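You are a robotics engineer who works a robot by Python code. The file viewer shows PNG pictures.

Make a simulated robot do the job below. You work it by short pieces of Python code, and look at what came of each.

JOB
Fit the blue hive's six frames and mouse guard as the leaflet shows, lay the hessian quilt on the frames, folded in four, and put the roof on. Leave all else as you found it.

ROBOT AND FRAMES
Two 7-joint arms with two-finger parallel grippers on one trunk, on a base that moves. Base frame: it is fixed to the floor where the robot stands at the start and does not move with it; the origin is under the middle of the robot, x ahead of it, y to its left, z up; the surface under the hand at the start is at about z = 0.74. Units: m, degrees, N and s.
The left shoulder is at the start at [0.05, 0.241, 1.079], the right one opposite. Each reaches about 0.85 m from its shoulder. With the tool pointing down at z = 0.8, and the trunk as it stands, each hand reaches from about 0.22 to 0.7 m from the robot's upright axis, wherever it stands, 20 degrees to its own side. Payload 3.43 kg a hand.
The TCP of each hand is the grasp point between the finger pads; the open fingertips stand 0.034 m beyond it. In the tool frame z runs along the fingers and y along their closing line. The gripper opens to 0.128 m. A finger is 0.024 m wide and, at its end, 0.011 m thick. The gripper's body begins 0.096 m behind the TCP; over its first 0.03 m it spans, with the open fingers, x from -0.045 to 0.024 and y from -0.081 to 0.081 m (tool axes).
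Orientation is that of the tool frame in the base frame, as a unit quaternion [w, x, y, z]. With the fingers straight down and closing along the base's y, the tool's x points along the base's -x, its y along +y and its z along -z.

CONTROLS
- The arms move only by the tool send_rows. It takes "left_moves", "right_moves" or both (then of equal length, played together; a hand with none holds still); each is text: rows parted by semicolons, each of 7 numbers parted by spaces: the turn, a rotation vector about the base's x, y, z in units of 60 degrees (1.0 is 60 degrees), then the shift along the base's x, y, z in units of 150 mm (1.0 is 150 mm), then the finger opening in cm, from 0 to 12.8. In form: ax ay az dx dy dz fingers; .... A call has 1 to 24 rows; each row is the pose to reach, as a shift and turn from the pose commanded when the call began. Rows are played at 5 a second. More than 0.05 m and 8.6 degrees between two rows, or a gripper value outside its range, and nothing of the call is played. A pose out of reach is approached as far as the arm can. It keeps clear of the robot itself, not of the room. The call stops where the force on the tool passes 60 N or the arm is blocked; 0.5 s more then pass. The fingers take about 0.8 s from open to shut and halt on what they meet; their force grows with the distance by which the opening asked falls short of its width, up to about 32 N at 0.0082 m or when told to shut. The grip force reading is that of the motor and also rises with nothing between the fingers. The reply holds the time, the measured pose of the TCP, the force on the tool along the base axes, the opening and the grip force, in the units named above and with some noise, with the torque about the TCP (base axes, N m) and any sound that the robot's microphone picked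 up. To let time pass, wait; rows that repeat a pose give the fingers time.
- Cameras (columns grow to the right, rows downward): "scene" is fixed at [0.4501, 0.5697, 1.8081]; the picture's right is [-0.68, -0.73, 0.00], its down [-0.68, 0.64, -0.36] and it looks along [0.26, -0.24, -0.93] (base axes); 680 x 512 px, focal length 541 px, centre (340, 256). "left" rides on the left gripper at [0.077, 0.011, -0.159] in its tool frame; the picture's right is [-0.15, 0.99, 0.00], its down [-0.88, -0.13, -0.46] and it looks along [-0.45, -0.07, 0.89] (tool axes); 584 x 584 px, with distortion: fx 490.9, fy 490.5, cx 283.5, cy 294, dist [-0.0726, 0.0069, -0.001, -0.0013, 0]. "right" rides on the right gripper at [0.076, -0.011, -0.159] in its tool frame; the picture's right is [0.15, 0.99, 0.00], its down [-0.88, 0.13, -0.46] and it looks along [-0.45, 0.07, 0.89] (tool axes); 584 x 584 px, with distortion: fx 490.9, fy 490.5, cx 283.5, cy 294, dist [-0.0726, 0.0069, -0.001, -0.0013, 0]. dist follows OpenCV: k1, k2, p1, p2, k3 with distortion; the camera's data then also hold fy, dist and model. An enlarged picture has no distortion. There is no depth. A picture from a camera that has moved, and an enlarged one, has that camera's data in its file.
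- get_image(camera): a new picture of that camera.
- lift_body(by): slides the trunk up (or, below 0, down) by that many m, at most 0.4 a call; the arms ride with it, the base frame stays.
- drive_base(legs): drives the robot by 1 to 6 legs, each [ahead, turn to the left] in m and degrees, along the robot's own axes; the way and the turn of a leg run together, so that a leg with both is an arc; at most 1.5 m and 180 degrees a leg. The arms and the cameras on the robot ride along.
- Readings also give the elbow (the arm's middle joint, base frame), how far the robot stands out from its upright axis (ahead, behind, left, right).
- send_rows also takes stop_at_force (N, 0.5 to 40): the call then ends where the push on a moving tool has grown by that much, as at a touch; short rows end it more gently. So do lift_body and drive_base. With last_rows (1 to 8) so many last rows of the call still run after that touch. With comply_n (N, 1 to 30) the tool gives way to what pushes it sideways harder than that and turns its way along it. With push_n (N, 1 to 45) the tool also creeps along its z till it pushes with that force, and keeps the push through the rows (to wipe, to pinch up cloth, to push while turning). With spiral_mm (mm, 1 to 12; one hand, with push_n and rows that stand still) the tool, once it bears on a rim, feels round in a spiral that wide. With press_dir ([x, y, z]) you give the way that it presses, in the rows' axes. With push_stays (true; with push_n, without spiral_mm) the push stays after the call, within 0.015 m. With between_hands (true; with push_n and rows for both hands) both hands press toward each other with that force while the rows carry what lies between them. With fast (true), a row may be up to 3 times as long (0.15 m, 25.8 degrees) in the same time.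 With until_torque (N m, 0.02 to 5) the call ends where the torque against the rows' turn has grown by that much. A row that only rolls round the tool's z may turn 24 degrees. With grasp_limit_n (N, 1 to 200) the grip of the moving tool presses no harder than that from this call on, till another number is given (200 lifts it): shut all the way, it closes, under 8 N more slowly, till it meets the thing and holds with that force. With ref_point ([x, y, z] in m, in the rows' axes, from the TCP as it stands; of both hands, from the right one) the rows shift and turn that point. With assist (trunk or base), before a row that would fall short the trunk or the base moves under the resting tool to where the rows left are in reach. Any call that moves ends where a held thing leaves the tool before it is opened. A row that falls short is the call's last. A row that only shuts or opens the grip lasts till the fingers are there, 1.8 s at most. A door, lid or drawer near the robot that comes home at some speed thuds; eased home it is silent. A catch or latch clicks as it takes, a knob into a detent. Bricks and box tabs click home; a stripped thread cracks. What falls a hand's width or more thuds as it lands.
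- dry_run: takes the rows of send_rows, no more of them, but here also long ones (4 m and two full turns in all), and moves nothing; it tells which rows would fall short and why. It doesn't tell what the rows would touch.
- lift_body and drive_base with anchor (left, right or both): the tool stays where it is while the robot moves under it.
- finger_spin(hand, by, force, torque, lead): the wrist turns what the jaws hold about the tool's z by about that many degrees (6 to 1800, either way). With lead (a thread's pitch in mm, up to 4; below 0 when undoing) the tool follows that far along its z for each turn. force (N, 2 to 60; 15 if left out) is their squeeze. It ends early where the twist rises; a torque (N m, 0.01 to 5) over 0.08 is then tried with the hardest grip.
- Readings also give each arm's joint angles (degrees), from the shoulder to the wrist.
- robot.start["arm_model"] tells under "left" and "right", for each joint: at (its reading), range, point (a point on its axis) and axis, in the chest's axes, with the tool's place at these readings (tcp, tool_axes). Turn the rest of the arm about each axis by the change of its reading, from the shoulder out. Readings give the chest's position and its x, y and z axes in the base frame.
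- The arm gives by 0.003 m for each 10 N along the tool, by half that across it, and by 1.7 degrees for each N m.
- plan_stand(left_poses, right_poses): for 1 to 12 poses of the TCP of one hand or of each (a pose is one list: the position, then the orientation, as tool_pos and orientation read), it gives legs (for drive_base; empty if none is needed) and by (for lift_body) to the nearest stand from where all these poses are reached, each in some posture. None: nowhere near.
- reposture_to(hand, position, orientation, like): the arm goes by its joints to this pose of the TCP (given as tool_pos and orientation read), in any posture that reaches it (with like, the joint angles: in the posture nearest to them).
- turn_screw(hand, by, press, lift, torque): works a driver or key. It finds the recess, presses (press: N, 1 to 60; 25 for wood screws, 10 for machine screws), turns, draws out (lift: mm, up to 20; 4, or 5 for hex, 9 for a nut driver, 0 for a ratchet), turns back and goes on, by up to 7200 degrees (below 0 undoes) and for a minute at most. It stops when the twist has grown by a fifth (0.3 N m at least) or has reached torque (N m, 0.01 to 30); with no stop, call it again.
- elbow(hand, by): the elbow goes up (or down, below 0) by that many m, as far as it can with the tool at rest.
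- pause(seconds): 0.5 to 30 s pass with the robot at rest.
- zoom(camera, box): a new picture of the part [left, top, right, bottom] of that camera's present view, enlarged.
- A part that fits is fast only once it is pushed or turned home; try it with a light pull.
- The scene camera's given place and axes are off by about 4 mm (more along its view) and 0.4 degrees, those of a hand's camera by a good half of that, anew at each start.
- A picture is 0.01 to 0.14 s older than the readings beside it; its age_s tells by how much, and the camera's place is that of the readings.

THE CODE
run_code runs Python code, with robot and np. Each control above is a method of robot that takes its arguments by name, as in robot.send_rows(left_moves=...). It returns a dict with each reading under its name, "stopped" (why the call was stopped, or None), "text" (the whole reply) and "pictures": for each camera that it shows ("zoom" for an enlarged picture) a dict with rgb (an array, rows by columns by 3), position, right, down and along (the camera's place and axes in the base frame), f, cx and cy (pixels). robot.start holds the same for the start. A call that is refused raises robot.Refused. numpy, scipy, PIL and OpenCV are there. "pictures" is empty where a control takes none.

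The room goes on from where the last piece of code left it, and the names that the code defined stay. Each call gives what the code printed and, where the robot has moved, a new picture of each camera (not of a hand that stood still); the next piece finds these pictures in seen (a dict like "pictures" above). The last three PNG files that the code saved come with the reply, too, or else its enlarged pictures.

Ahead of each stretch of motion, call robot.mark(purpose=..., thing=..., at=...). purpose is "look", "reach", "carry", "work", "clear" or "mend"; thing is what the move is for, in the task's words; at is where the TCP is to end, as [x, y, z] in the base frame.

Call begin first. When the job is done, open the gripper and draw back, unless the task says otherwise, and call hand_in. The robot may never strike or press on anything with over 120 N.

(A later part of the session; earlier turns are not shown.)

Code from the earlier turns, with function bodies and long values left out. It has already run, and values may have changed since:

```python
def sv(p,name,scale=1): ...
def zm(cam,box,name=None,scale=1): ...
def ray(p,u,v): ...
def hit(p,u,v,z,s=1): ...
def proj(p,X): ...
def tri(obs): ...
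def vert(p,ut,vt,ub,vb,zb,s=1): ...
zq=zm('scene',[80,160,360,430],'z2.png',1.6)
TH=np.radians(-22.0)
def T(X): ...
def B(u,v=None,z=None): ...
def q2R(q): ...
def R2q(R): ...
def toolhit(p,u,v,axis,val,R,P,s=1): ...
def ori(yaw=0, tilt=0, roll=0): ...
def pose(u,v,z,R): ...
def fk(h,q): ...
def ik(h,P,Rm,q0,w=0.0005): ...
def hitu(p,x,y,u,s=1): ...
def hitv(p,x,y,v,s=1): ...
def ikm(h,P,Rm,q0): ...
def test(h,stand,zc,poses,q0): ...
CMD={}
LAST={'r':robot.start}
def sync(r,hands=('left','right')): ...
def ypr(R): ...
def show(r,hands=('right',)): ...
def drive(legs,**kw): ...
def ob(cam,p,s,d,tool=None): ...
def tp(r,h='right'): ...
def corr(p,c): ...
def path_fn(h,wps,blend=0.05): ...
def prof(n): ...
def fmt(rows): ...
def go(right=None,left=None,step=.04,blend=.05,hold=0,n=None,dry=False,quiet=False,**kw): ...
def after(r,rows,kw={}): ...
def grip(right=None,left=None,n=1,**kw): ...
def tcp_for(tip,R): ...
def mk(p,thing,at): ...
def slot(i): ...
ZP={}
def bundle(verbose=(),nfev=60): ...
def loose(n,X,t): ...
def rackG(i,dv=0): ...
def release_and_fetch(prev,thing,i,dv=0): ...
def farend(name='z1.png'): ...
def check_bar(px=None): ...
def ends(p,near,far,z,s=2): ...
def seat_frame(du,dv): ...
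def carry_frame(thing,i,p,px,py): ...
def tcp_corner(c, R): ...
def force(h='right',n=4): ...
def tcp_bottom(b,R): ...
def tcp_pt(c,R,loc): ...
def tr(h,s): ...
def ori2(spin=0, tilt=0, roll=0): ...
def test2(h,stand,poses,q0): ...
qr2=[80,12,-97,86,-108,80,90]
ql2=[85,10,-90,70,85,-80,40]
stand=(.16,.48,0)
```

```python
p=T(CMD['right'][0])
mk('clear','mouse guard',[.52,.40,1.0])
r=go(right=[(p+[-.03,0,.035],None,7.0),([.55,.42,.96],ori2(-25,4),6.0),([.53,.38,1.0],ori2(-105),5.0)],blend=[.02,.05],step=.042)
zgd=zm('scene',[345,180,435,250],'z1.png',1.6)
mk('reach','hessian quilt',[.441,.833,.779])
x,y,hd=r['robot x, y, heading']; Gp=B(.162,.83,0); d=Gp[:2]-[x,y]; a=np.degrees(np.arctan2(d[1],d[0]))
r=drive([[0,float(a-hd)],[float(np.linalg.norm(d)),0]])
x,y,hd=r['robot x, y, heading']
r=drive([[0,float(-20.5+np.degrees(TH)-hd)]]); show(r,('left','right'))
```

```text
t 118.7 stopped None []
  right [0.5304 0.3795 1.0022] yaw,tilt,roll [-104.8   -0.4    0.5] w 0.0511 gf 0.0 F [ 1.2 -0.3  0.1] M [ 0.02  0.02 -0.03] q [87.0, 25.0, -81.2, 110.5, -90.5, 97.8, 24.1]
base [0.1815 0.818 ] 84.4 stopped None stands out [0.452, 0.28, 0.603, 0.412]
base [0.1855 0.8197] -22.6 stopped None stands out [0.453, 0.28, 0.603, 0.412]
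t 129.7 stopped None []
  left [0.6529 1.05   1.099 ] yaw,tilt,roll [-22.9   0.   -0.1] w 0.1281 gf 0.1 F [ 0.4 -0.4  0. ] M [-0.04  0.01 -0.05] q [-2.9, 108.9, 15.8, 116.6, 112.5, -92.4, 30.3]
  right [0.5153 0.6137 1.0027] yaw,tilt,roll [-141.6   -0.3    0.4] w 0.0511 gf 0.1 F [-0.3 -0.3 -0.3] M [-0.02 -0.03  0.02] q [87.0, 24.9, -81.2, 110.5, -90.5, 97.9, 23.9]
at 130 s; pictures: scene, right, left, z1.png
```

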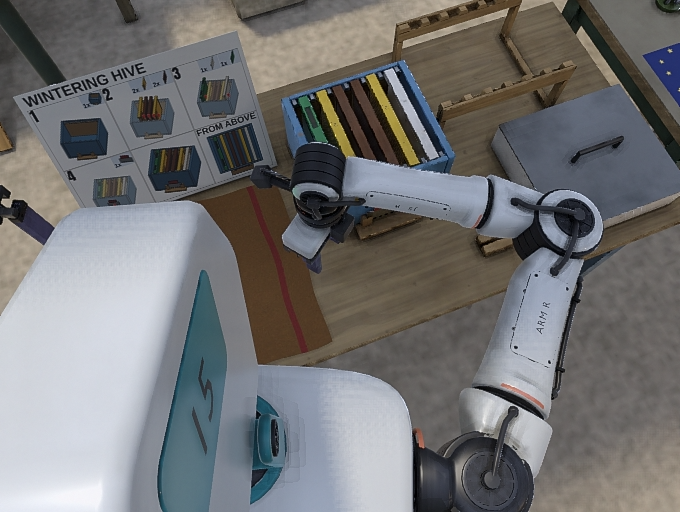

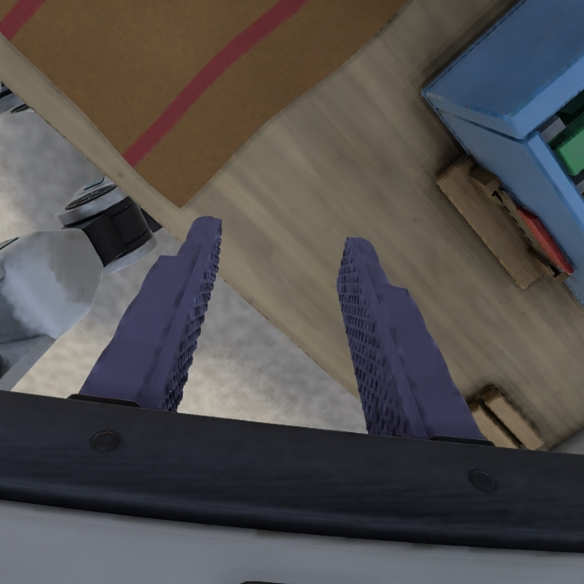

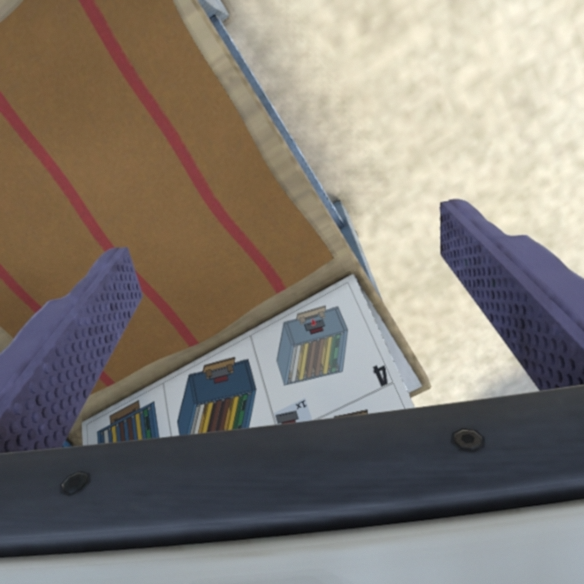

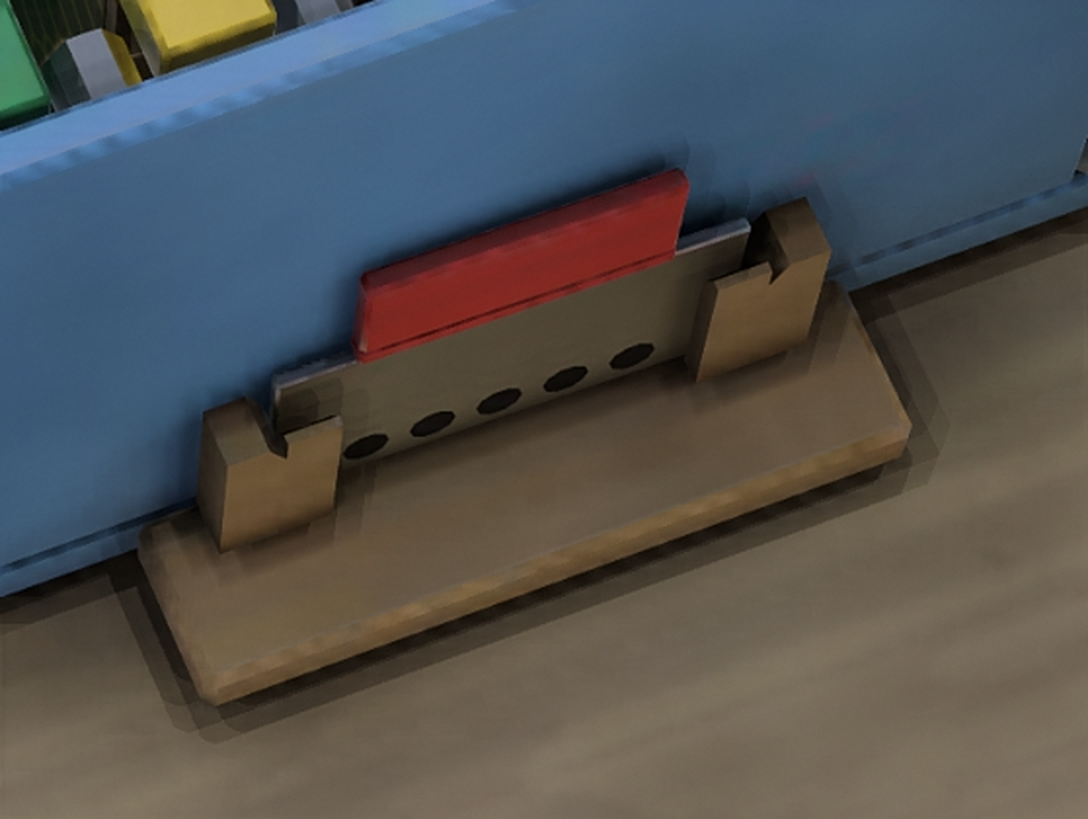

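```python
L2=seen['left']; R5=seen['right']; c=corr(L2,'left')
print('far edge',[T(hit(c,*q,.745)) for q in [(333,258),(281,291),(193,343),(110,383)]])
c=corr(R5,'right'); print('near',[T(hit(c,*q,.745)) for q in [(181,207),(129,160),(4,35)]])
ob('left',L2,1,{'qFL':(333,258),'sF2':(193,343),'sF3':(281,291)}); ob('scene',zq,1.6,{'qFL':(181,236),'sF2':(457,128),'sF3':(280,196)})
ob('right',R5,1,{'qNR':(181,207),'s1':(129,160)})
for n in ['qFL','sF2','sF3','qNR','qFR','s1','s2','s3']: ZP[n]=(.745,'quilt')
bundle(['qFL','sF2','sF3','qNR','qFR','s1','s2','s3'])
print('chest edge',[T(hit(corr(seen['scene'],'scene'),330,370,z)) for z in (1.25,1.3)])
RN=ori2(-180); RFa=ori2(0)
r_=go(right=[(tcp_for([.47,.76,.90],RN),ori2(-175)),(tcp_for([.443,.833,.80],RN),RN),(tcp_for([.443,.833,.745],RN),RN)],dry=True)
r_=go(right=[(tcp_for([.443,.833,.80],RN),RN),(tcp_for([.443,.833,.96],RN),RN),(tcp_for([.443,.90,.96],RN),RN),(tcp_for([.443,.71,.76],RN),RN)],step=.06,dry=True)
```

```text
far edge [array([0.8039, 1.0271, 0.745 ]), array([0.8089, 0.9552, 0.745 ]), array([0.8136, 0.8248, 0.745 ]), array([0.8074, 0.6946, 0.745 ])]
near [array([0.4202, 0.6367, 0.745 ]), array([0.419 , 0.6942, 0.745 ]), array([0.4235, 0.8239, 0.745 ])]
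  big right gLi [ 0.0013 -0.0011]
  big right b6 [-0.0007  0.0016]
  big right b6w [-0.0008  0.0013]
scene [-0.0061  0.002  -0.0031] [-0.0696 -0.1806 -0.5751]
right [ 0.0004 -0.0016  0.0003] [0.1288 0.1482 0.0387]
left [ 0.0002 -0.0004  0.0017] [ 0.1182  0.0541 -0.0151]
qFL [0.8028 1.0267 0.7405]
qFR [0.8069 0.6356 0.7406]
qNR [0.4194 0.6378 0.7406]
s1 [0.4178 0.6965 0.7404]
s2 [0.4239 0.8302 0.7405]
s3 [0.4175 0.9609 0.7405]
sF2 [0.8151 0.8225 0.7406]
sF3 [0.8084 0.9544 0.7406]
chest edge [array([0.2889, 0.6821, 1.25  ]), array([0.2813, 0.684 , 1.3   ])]
12 rows; every row is in reach
15 rows; right hand would fall short: row 9 (row 9: the arm would meet the robot's body; short by 0.017 m and 0.0 degrees; another posture of the arm reaches the last pose; with assist the robot looks for a place from which the rows are in reach)
at 130 s; pictures: scene
```

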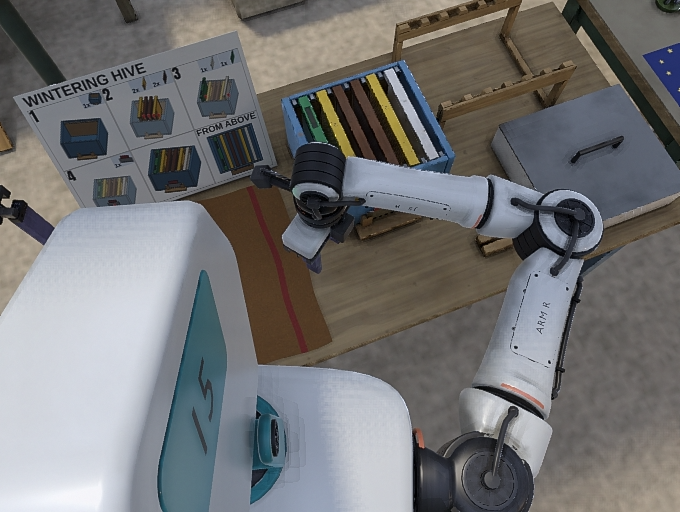

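```python
def ikq(h,tcp,R,q0):
    r=LAST['r']; C=np.array(r['chest position']); Rc=np.array(r['chest axes']).T
    q,e,a,pts=ikm(h,Rc.T@(B(tcp)-C),Rc.T@R.as_matrix(),q0); return q,e,a
PL=tcp_for([.70,.88,.97],RFa)
q,e,a=ikq('left',PL,RFa,[95,40,-98,90,92,-82,70]); print(q,e,a)
mk('reach','hessian quilt',tcp_for([.797,.826,.742],RFa))
r=robot.reposture_to(hand='left',position=[float(x) for x in B(PL)],orientation=R2q(RFa),like=[float(x) for x in q]); sync(r,['left']); show(r,('left','right'))
```

```text
[ 105.7076   52.9431 -104.3602  105.0899   98.6446  -85.9365   73.5754] 2.2482916921243254e-07 0.000150820835038669
t 133.8 stopped None []
  left [0.6997 0.8789 1.0036] yaw,tilt,roll [-0.   0.1 -0.1] w 0.1281 gf 0.1 F [-0.  -0.8 -0.5] M [ 0.05 -0.02 -0.01] q [102.4, 53.5, -100.6, 105.1, 96.9, -87.4, 73.7]
  right [0.5153 0.6136 1.0025] yaw,tilt,roll [-141.6   -0.4    0.4] w 0.0511 gf 0.1 F [-0.6  0.3  0.2] M [-0.04 -0.01  0.01] q [86.7, 24.9, -81.2, 110.5, -90.7, 97.8, 23.9]
at 134 s; pictures: scene, left
```

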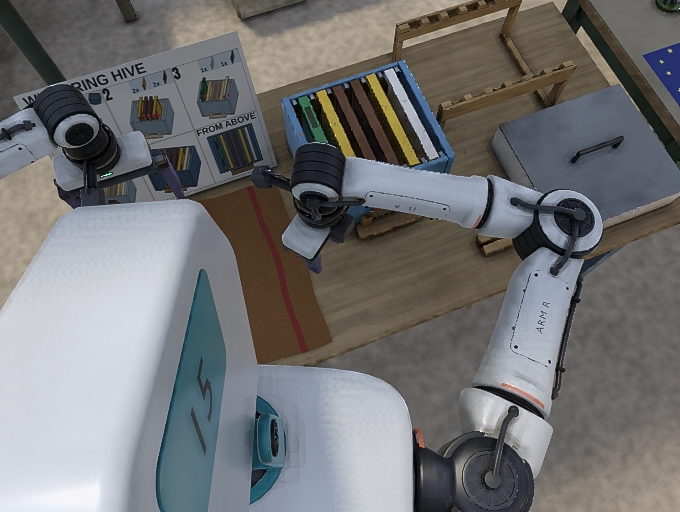

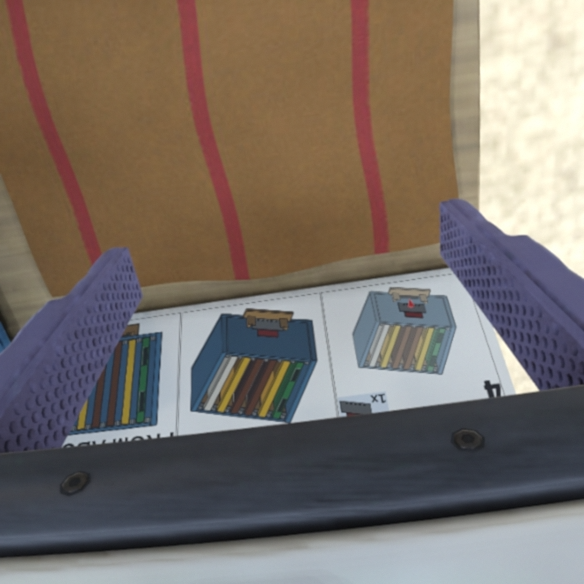

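```python
PN=np.array([.441,.834,.742]); PF=np.array([.797,.830,.742])
CMD['left'][2]=10.0
args=dict(right=[(tcp_for([.47,.77,.88],RN),ori2(-176),5.0),(tcp_for(PN+[0,0,.05],RN),RN,5.0),(tcp_for(PN+[0,0,.014],RN),RN,5.0)],
          left=[(tcp_for([.77,.845,.87],RFa),RFa,5.0),(tcp_for(PF+[0,0,.05],RFa),RFa,5.0),(tcp_for(PF+[0,0,.014],RFa),RFa,5.0)],step=.036)
r_=go(dry=True,**args)
if 'every row' in r_['text']: r=go(**args)
```

```text
12 rows; every row is in reach
t 136.6 stopped None []
  right [0.4382 0.8327 0.7902] yaw,tilt,roll [-179.9   -0.1   -0.1] w 0.0511 gf 0.0 F [0.1 0.6 0.1] M [-0.01  0.04  0.05] q [63.5, -9.7, -105.7, 95.6, -117.4, 82.8, 87.6]
  left [0.7969 0.8324 0.7915] yaw,tilt,roll [-0.  -0.1 -0. ] w 0.0507 gf 0.0 F [ 0.6 -0.5 -0.3] M [-0.01 -0.04 -0.01] q [77.0, 31.0, -103.7, 62.1, 89.5, -66.7, 55.5]
at 137 s; pictures: scene, right, left
```

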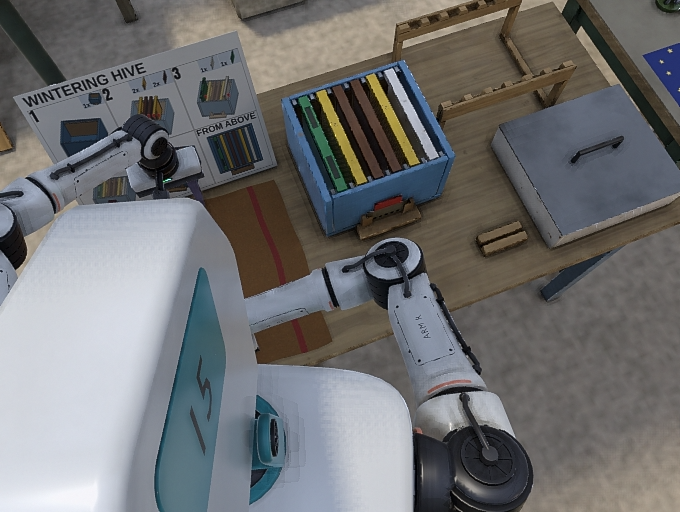

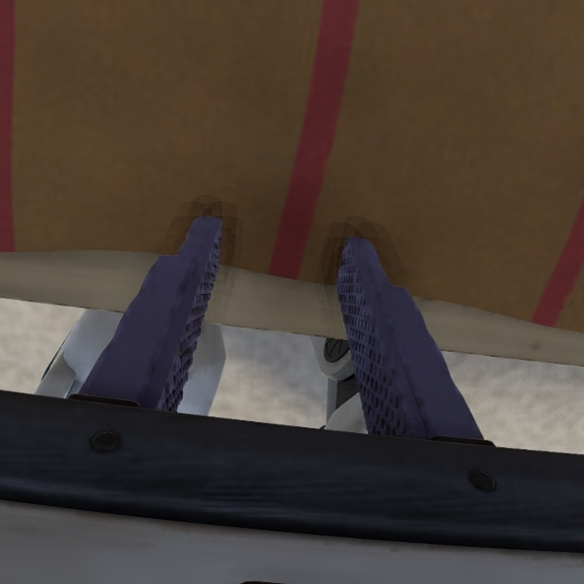

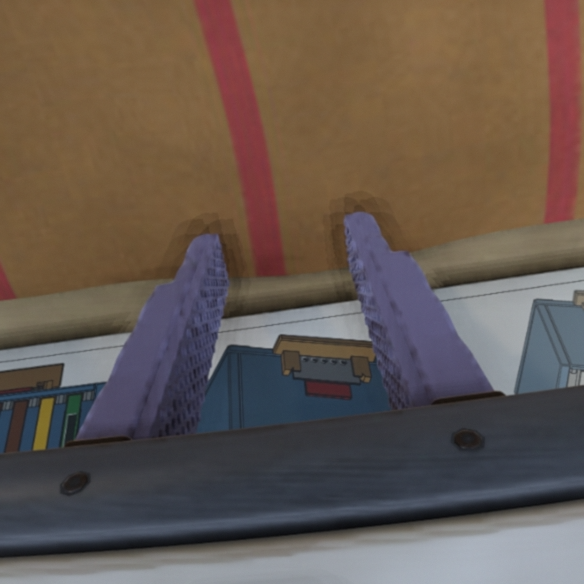

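```python
def pinch(shifts,w0,push=6,pre=5,post=2):
    rows={}
    for h,d in shifts.items():
        d=B(d); rows[h]=[(d*.6,np.zeros(3),w0)]+[(d,np.zeros(3),w0)]*(pre-1)+[(d,np.zeros(3),0)]*post
    r=robot.send_rows(**{h+'_moves':fmt(rows[h]) for h in rows},push_n=push); after(r,rows,{'push_n':1}); show(r,list(rows)); print(r['text'].split('\n')[-1]); return r
mk('work','hessian quilt',tcp_for(PN,RN))
r=pinch({'right':[.005,.001,-.007],'left':[0,-.002,-.008]},5.0)
```

```text
resync right 0.0079
  resync left 0.0076
t 142.9 stopped None []
  right [0.4438 0.834  0.7755] yaw,tilt,roll [-179.8   -0.1   -0.1] w 0.0027 gf 5.8 F [-0.7  1.1  4.4] M [ 0.02  0.05 -0.02] q [62.3, -10.2, -106.6, 92.5, -118.1, 81.1, 85.9]
  left [0.7979 0.8282 0.7745] yaw,tilt,roll [ 0.2  0.  -0.1] w 0.0028 gf 4.1 F [-3.   0.4  7.5] M [ 0.02  0.01 -0.02] q [74.8, 29.3, -103.0, 59.0, 88.9, -65.7, 54.5]
chest axes: [[0.708, -0.7062, 0.0011], [0.7062, 0.708, 0.0004], [-0.001, 0.0005, 1.0]]
at 143 s; pictures: scene, right, left
```

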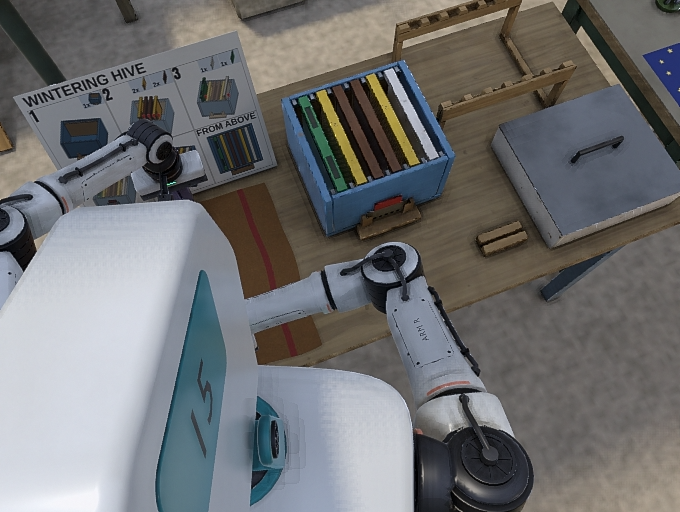

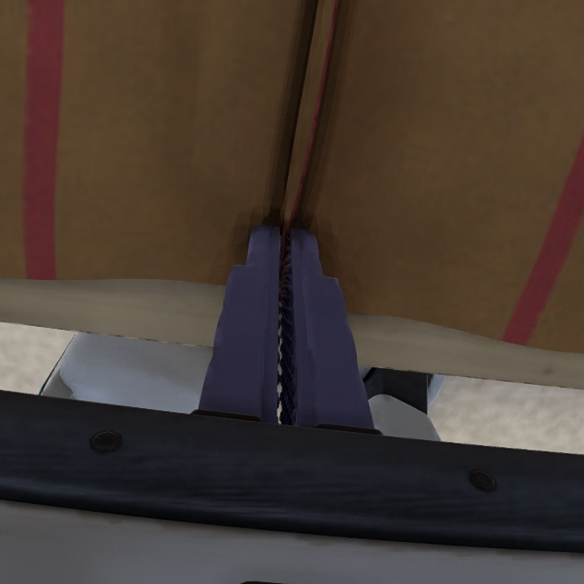

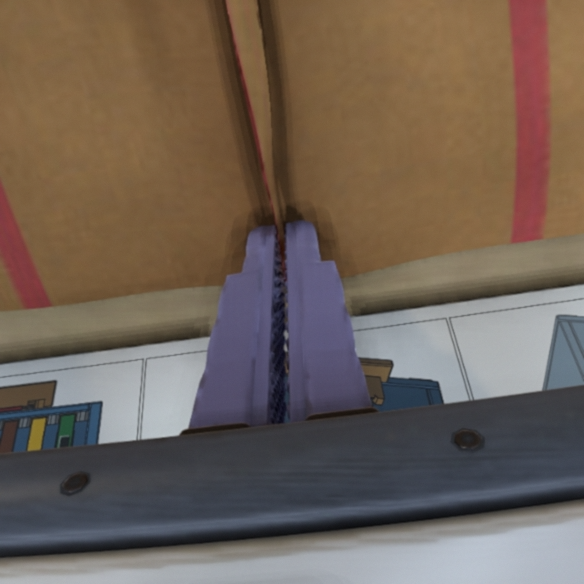

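```python
pr=T(CMD['right'][0]); pl=T(CMD['left'][0])
args=dict(right=[(pr+[0,0,.13],),(pr+[0.002,.028,.212],)],left=[(pl+[0,0,.13],),(pl+[0.002,.048,.212],ori2(0,0))],step=.022)
r_=go(dry=True,**args)
mk('work','hessian quilt',pr+[0.002,.028,.212])
if 'every row' in r_['text']: r=go(**args)
```

```text
13 rows; every row is in reach
t 146.0 stopped None []
  right [0.4443 0.8616 0.9842] yaw,tilt,roll [-179.9   -0.1   -0. ] w 0.0026 gf 5.9 F [ 0.   0.8 -1. ] M [-0.   -0.02  0.01] q [86.4, -16.9, -86.0, 100.3, -92.6, 95.7, 93.8]
  left [0.7994 0.8794 0.9835] yaw,tilt,roll [-0.3 -0.5  0.1] w 0.0029 gf 3.6 F [-0.2  0.9  0.7] M [-0.03  0.02  0.01] q [96.1, 44.5, -97.7, 78.1, 95.3, -87.8, 55.8]
at 146 s; pictures: scene, right, left
```

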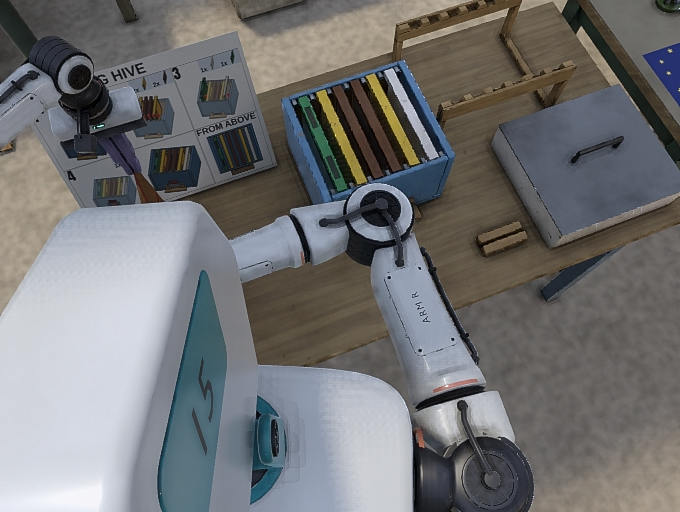

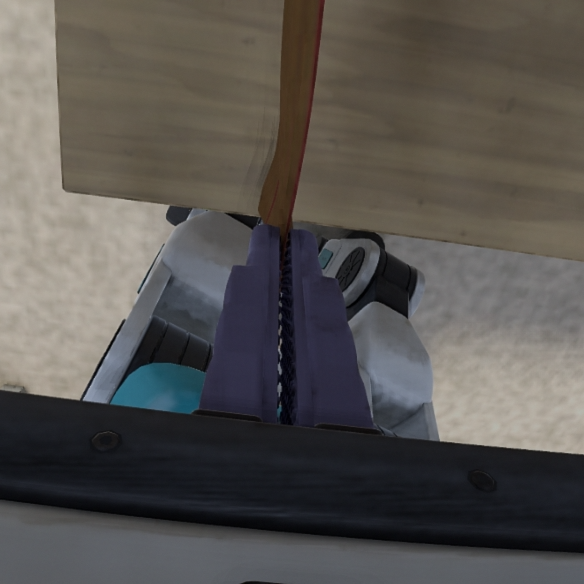

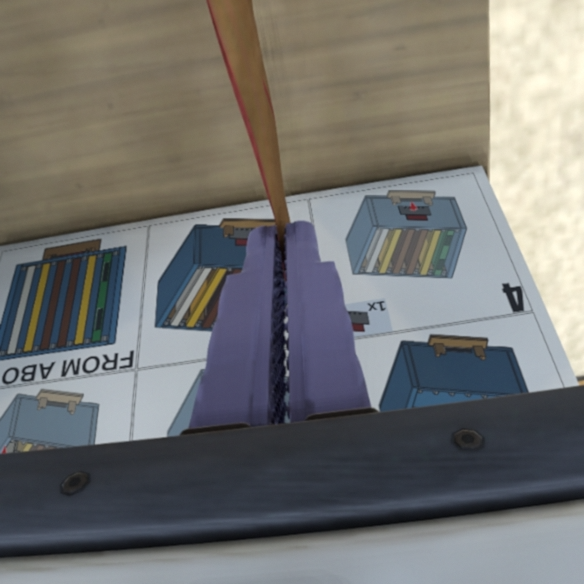

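```python
lay=[(.876,.926),(.845,.897),(.72,.785),(.682,.755)]
def tcpl(u,v,z,R): return (tcp_for([u,v,z],R),R)
rp=[tcpl(.445,v,z,RN) for v,z in lay]
lp=[tcpl(.445+.3545,v+.024,z,ori2(0,t)) for (v,z),t in zip(lay,(0,0,2,3))]
args=dict(right=rp,left=lp,step=.017,blend=.015)
r_=go(dry=True,**args)
mk('work','hessian quilt',rp[-1][0])
if 'every row' in r_['text']: r=go(**args)
```

```text
20 rows; right hand would fall short: row 3 (row 3: the arm would meet the robot's body; short by 0.015 m and 0.0 degrees; another posture of the arm reaches the last pose; with assist the robot looks for a place from which the rows are in reach)
at 148 s; pictures: scene
```

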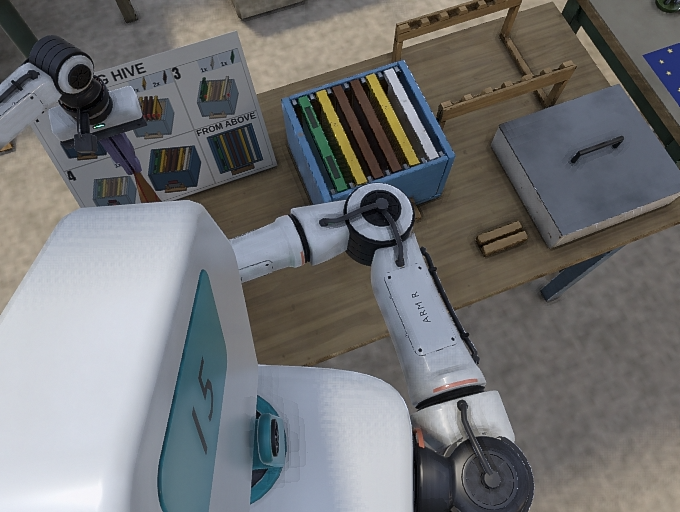

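```python
lay=[(.860,.924),(.829,.896),(.705,.785),(.667,.755)]
rp=[tcpl(.446,v,z,RN) for v,z in lay]
lp=[tcpl(.446+.3535,v+.034,z,ori2(0,t)) for (v,z),t in zip(lay,(0,0,2,3))]
args=dict(right=rp,left=lp,step=.017,blend=.015)
r_=go(dry=True,**args)
mk('work','hessian quilt',rp[-1][0])
if 'every row' in r_['text']: r=go(**args)
```

```text
20 rows; every row is in reach
t 152.0 stopped None []
  right [0.447  0.6672 0.7872] yaw,tilt,roll [179.5  -0.1   0.1] w 0.0026 gf 6.0 F [-0.   0.5  0.6] M [ 0.04 -0.02  0.02] q [73.0, 18.2, -110.2, 112.0, -115.6, 73.8, 77.9]
  left [0.7984 0.7017 0.7864] yaw,tilt,roll [-0.3  2.9  0.2] w 0.0029 gf 3.7 F [-0.1 -0.7 -0.1] M [0. 0. 0.] q [74.5, 6.3, -100.9, 36.0, 88.2, -68.7, 54.7]
at 152 s; pictures: scene, right, left
```

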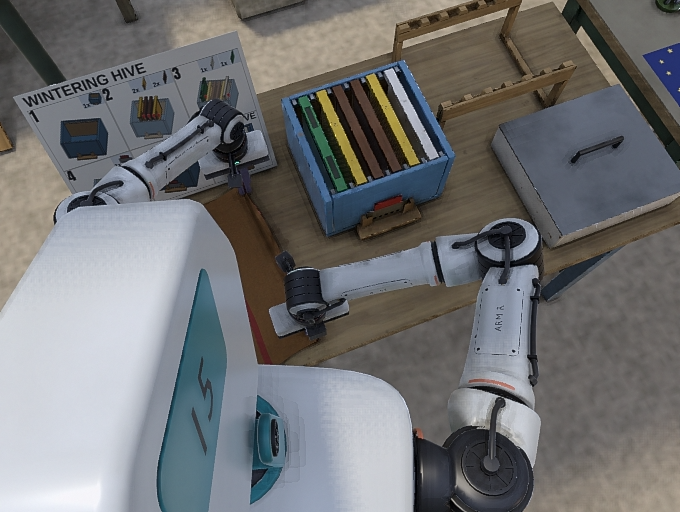

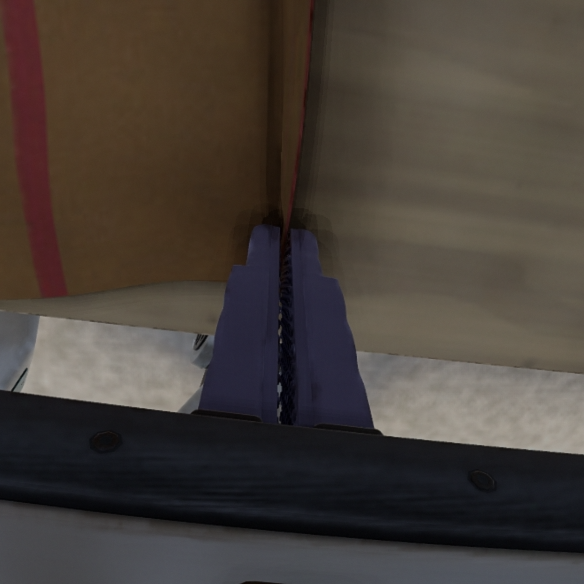

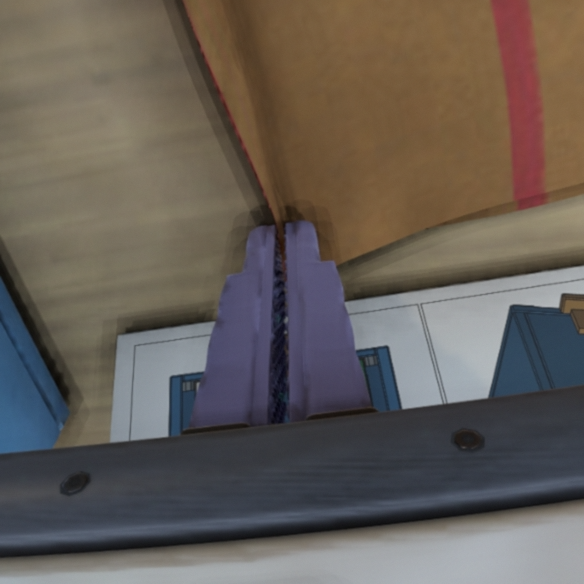

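```python
mk('clear','hessian quilt',T(CMD['right'][0])+[0,-.03,.06])
r=grip(right=2.4,left=2.4)
```

```text
t 152.7 stopped None []
  right [0.4469 0.6672 0.7871] yaw,tilt,roll [179.5  -0.    0.1] w 0.0236 gf 0.2 F [-0.   0.9 -0.2] M [ 0.02 -0.01  0.  ] q [72.9, 18.2, -110.2, 112.0, -115.6, 73.8, 77.9]
  left [0.7983 0.7018 0.7864] yaw,tilt,roll [-0.1  2.9  0.3] w 0.0238 gf 0.2 F [ 0.2 -0.3  0.2] M [ 0.01 -0.02  0.  ] q [74.5, 6.4, -100.9, 36.0, 88.2, -68.7, 54.7]
at 153 s; pictures: scene, right, left
```

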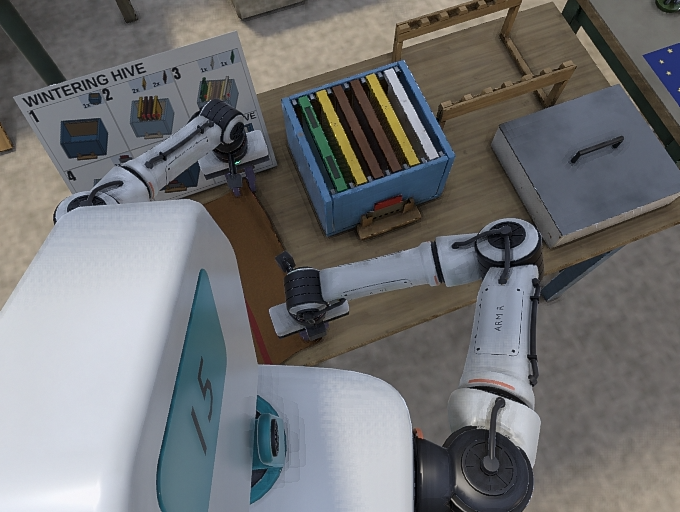

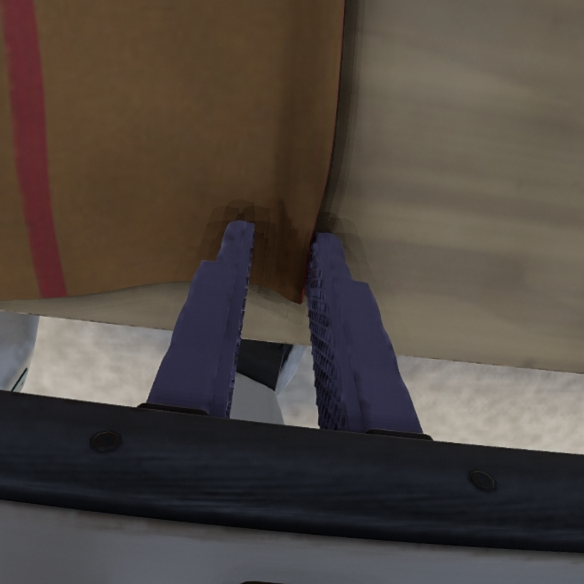

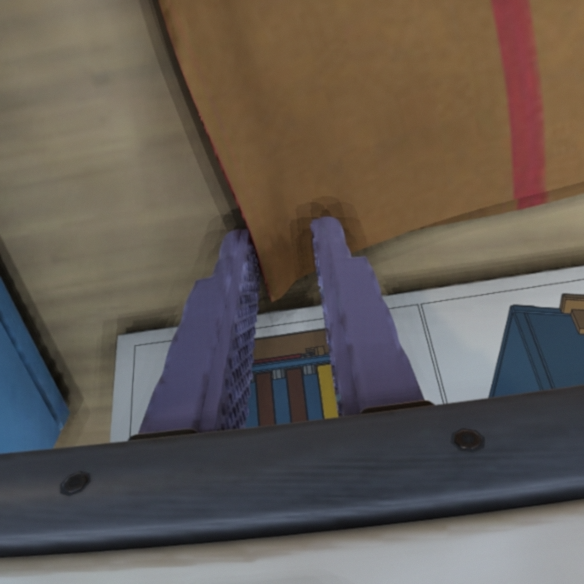

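```python
pr=T(CMD['right'][0]); pl=T(CMD['left'][0])
A2=5.0
RR2=ori2(-270+A2); RL2=ori2(-90+A2)
args=dict(right=[(pr+[0,-.016,.002],None,2.8),(pr+[0,-.02,.05],None,3.5),(tcp_for([.52,.665,.86],RN),ori2(-225),5.0),(tcp_for([.615,.682,.86],RR2),RR2,5.0)],
          left=[(pl+[0,-.016,.002],None,2.8),(pl+[-.003,-.012,.05],None,3.5),(tcp_for([.71,.79,.86],RN),ori2(-45),5.0),(tcp_for([.60,.85,.86],RL2),RL2,5.0)],step=.036,blend=[.012,.03,.05])
r_=go(dry=True,**args)
mk('reach','hessian quilt',[.615,.682,.776])
if 'every row' in r_['text']: r=go(**args)
```

```text
17 rows; every row is in reach
t 156.7 stopped None []
  right [0.615  0.6828 0.8905] yaw,tilt,roll [94.9 -0.   0.3] w 0.0496 gf 0.1 F [-0.6 -0.3 -0.2] M [ 0.01  0.   -0.01] q [79.6, 3.3, -91.7, 77.8, -99.5, 85.8, 137.2]
  left [0.5981 0.8521 0.8896] yaw,tilt,roll [-85.2  -0.3   0. ] w 0.0489 gf 0.0 F [ 0.5 -0.5 -0.7] M [0.   0.02 0.02] q [89.6, 49.3, -106.5, 121.2, 80.9, -76.1, 10.7]
at 157 s; pictures: scene, right, left
```

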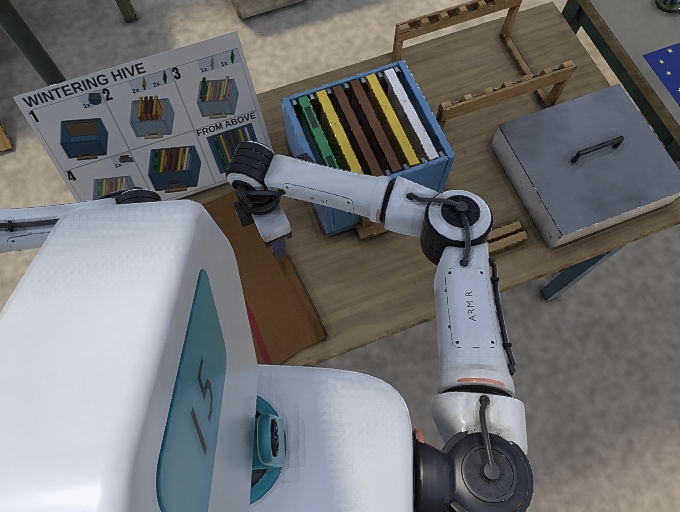

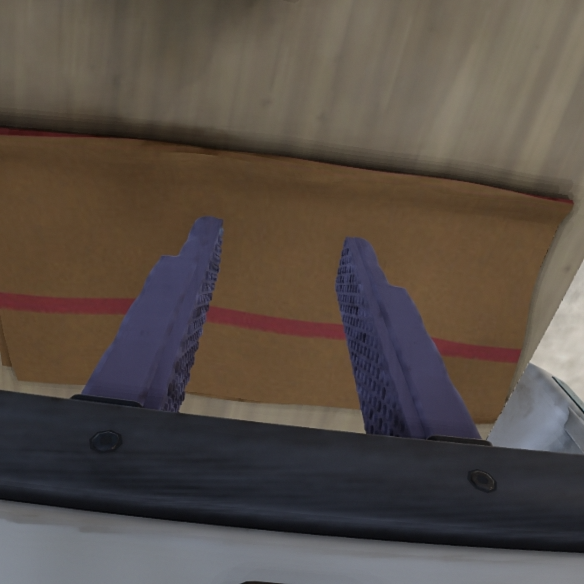

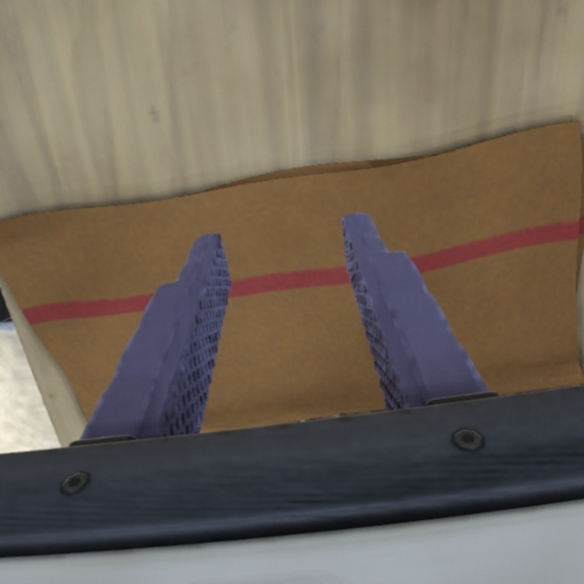

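```python
L3=seen['left'];R6=seen['right']; cl=corr(L3,'left'); cr=corr(R6,'right')
print('open edge',[T(hit(cl,*q,.744)) for q in [(-6,221),(100,205),(200,191),(290,176),(400,164),(500,137),(578,122)]])
print('ends (left cam)',[T(hit(cl,*q,.744)) for q in [(28,320),(85,420),(583,230),(580,360)]])
print('crease',[T(hit(cr,*q,.748)) for q in [(0,128),(150,140),(290,156),(450,179),(572,202)]])
print('ends (right cam)',[T(hit(cr,*q,.744)) for q in [(520,356),(495,422),(17,380),(0,310)]])
k1=zm('right',[100,60,340,300],'z1.png',1.6)
k2=zm('left',[170,70,450,350],'z2.png',1.6)
k3=zm('scene',[190,170,350,370],'z3.png',2)
```

```text
open edge [array([0.4066, 0.8413, 0.744 ]), array([0.4805, 0.8467, 0.744 ]), array([0.5461, 0.8512, 0.744 ]), array([0.6032, 0.857 , 0.744 ]), array([0.6715, 0.8604, 0.744 ]), array([0.7326, 0.8738, 0.744 ]), array([0.7807, 0.8809, 0.744 ])]
ends (left cam) [array([0.4075, 0.7659, 0.744 ]), array([0.426 , 0.6711, 0.744 ]), array([0.7977, 0.8103, 0.744 ]), array([0.8185, 0.7037, 0.744 ])]
crease [array([0.7877, 0.6845, 0.748 ]), array([0.6976, 0.6721, 0.748 ]), array([0.6134, 0.6624, 0.748 ]), array([0.5126, 0.6525, 0.748 ]), array([0.4278, 0.6467, 0.748 ])]
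ends (right cam) [array([0.4054, 0.7678, 0.744 ]), array([0.3959, 0.8334, 0.744 ]), array([0.781 , 0.8784, 0.744 ]), array([0.7922, 0.8165, 0.744 ])]
at 157 s; pictures: z1.png, z2.png, z3.png
```

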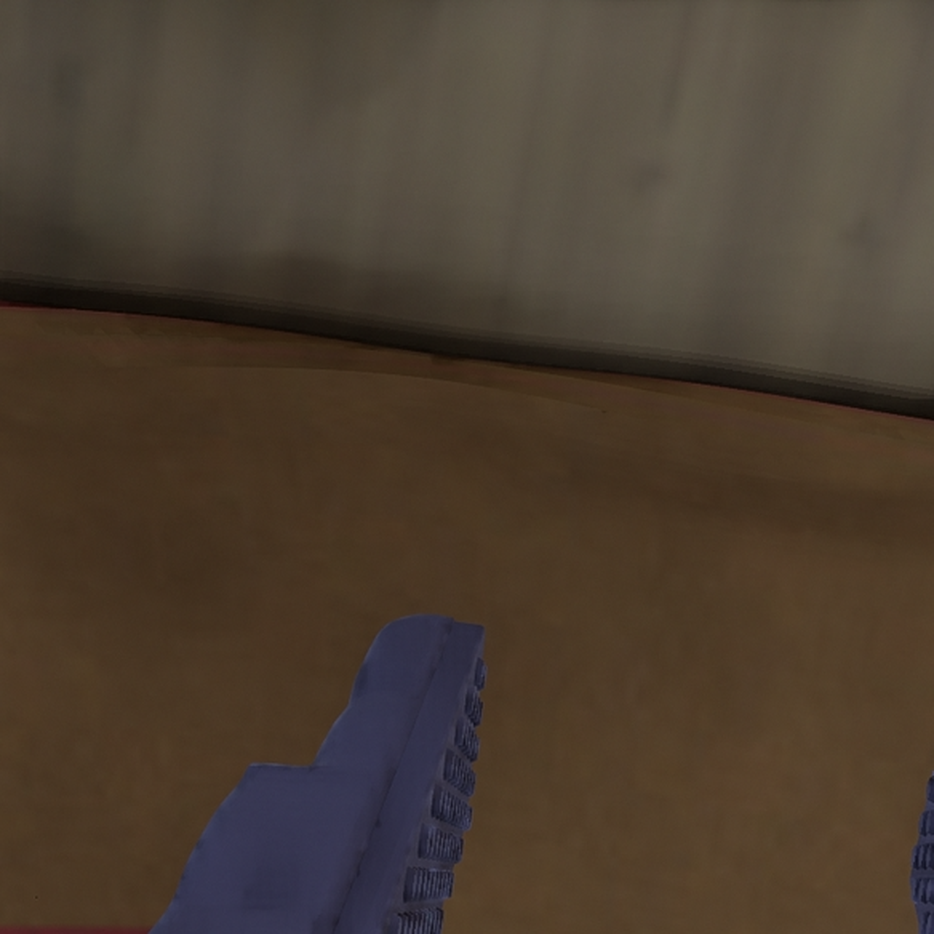

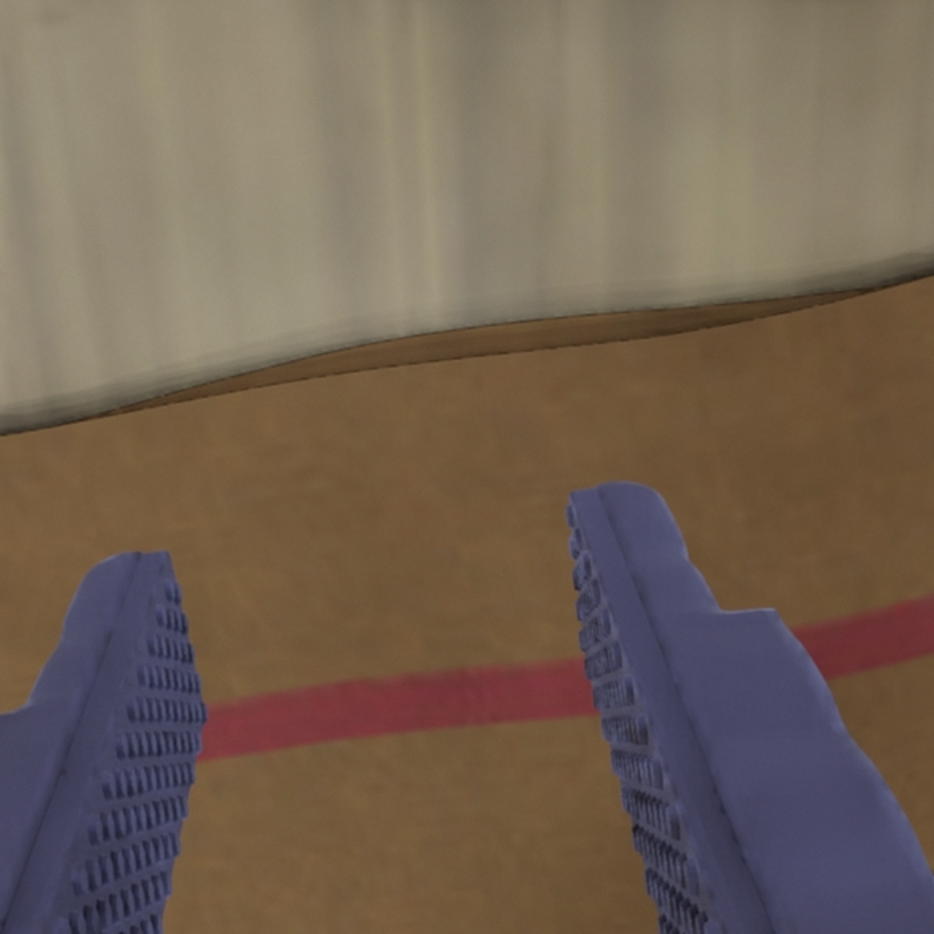

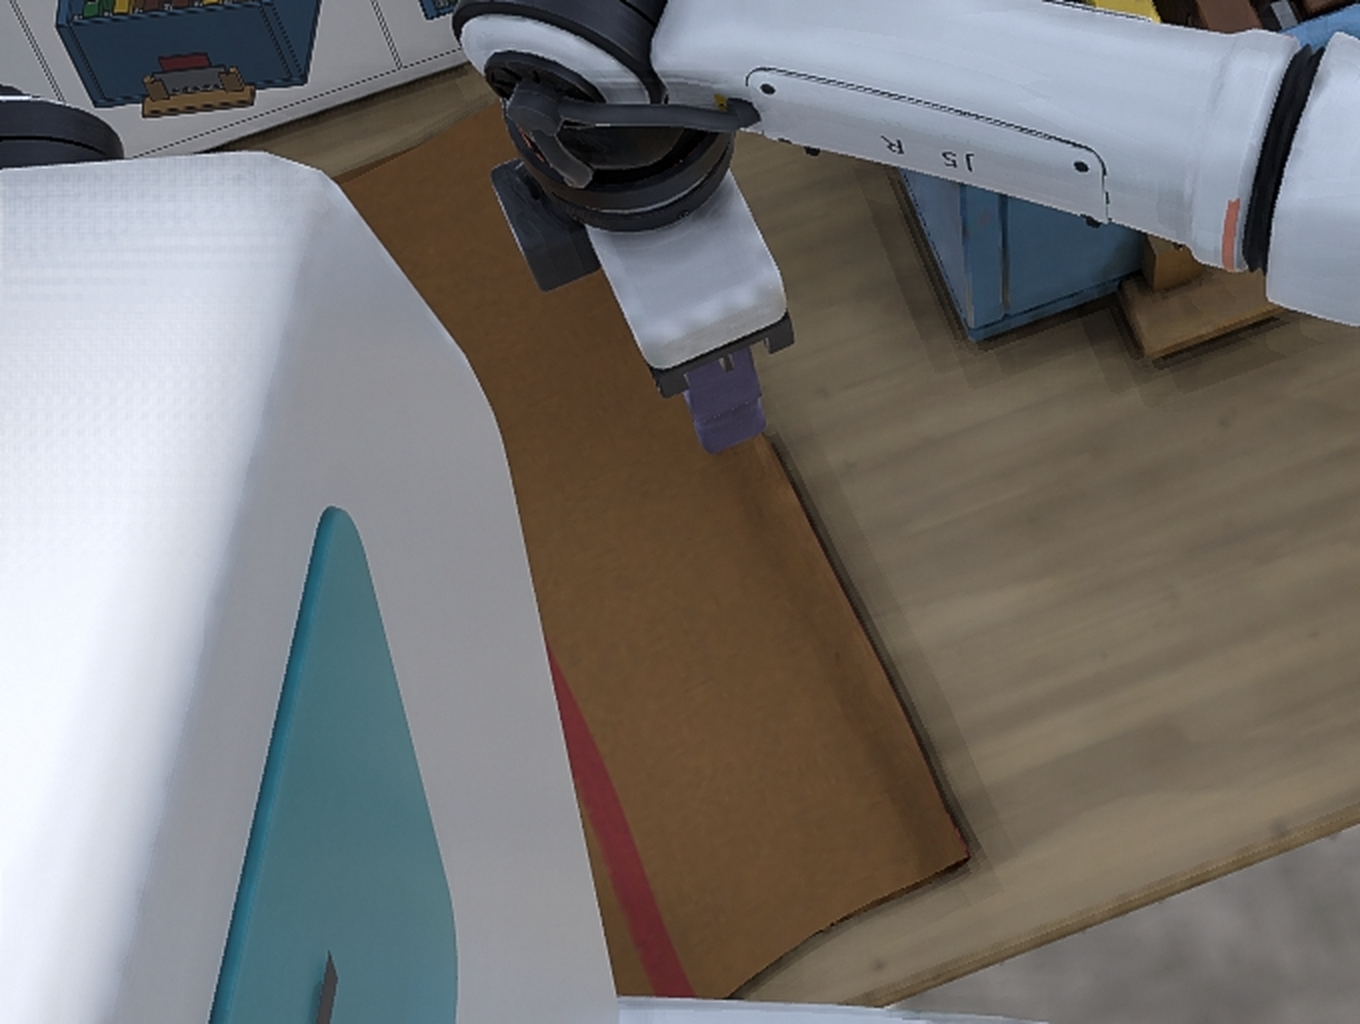

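```python
A2=7.5; RR2=ori2(-270+A2); RL2=ori2(-90+A2)
PR=np.array([.618,.684,.743]); PL=np.array([.5935,.840,.743])
args=dict(right=[(tcp_for(PR+[0,0,.06],RR2),RR2,5.0),(tcp_for(PR+[0,0,.016],RR2),RR2,5.0)],left=[(tcp_for(PL+[0,0,.06],RL2),RL2,5.0),(tcp_for(PL+[0,0,.016],RL2),RL2,5.0)],step=.025)
r_=go(dry=True,**args)
if 'every row' in r_['text']:
    mk('reach','hessian quilt',tcp_for(PR,RR2))
    r=go(**args)
    mk('work','hessian quilt',tcp_for(PR,RR2))
    r=pinch({'right':[0,0,-.009],'left':[0,0,-.009]},5.0,push=7,pre=3,post=1)
    k1=zm('right',[160,80,420,340],'z1.png',1.6)
    k2=zm('left',[160,80,420,340],'z2.png',1.6)
```

```text
7 rows; every row is in reach
t 158.6 stopped None []
  right [0.6209 0.6825 0.7898] yaw,tilt,roll [97.3  0.2  0.4] w 0.0496 gf 0.1 F [ 0.6  0.2 -1.1] M [ 0.01 -0.03  0.03] q [70.5, -0.4, -97.3, 66.7, -105.2, 76.4, 129.9]
  left [0.5919 0.8412 0.7909] yaw,tilt,roll [-83.1  -0.3   0.4] w 0.0489 gf 0.1 F [-0.3  0.1  0.4] M [-0.    0.01 -0.02] q [78.2, 43.1, -112.1, 112.9, 68.4, -66.8, 16.1]
  resync right 0.0083
  resync left 0.0078
t 164.3 stopped None []
  right [0.6207 0.6836 0.7762] yaw,tilt,roll [97.4 -0.  -0.3] w 0.0043 gf 12.0 F [1.8 0.1 7.6] M [ 0.01 -0.01  0.01] q [69.0, -0.9, -98.1, 65.2, -106.4, 74.6, 129.5]
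  left [0.5933 0.841  0.7763] yaw,tilt,roll [-83.    0.3   0.5] w 0.0063 gf 21.1 F [ 0.5 -0.5  5.7] M [0.01 0.06 0.  ] q [76.2, 42.6, -112.2, 111.0, 66.9, -65.1, 15.6]
chest axes: [[0.7079, -0.7063, 0.0009], [0.7063, 0.7079, 0.0002], [-0.0008, 0.0005, 1.0]]
at 164 s; pictures: scene, right, left, z1.png, z2.png
```

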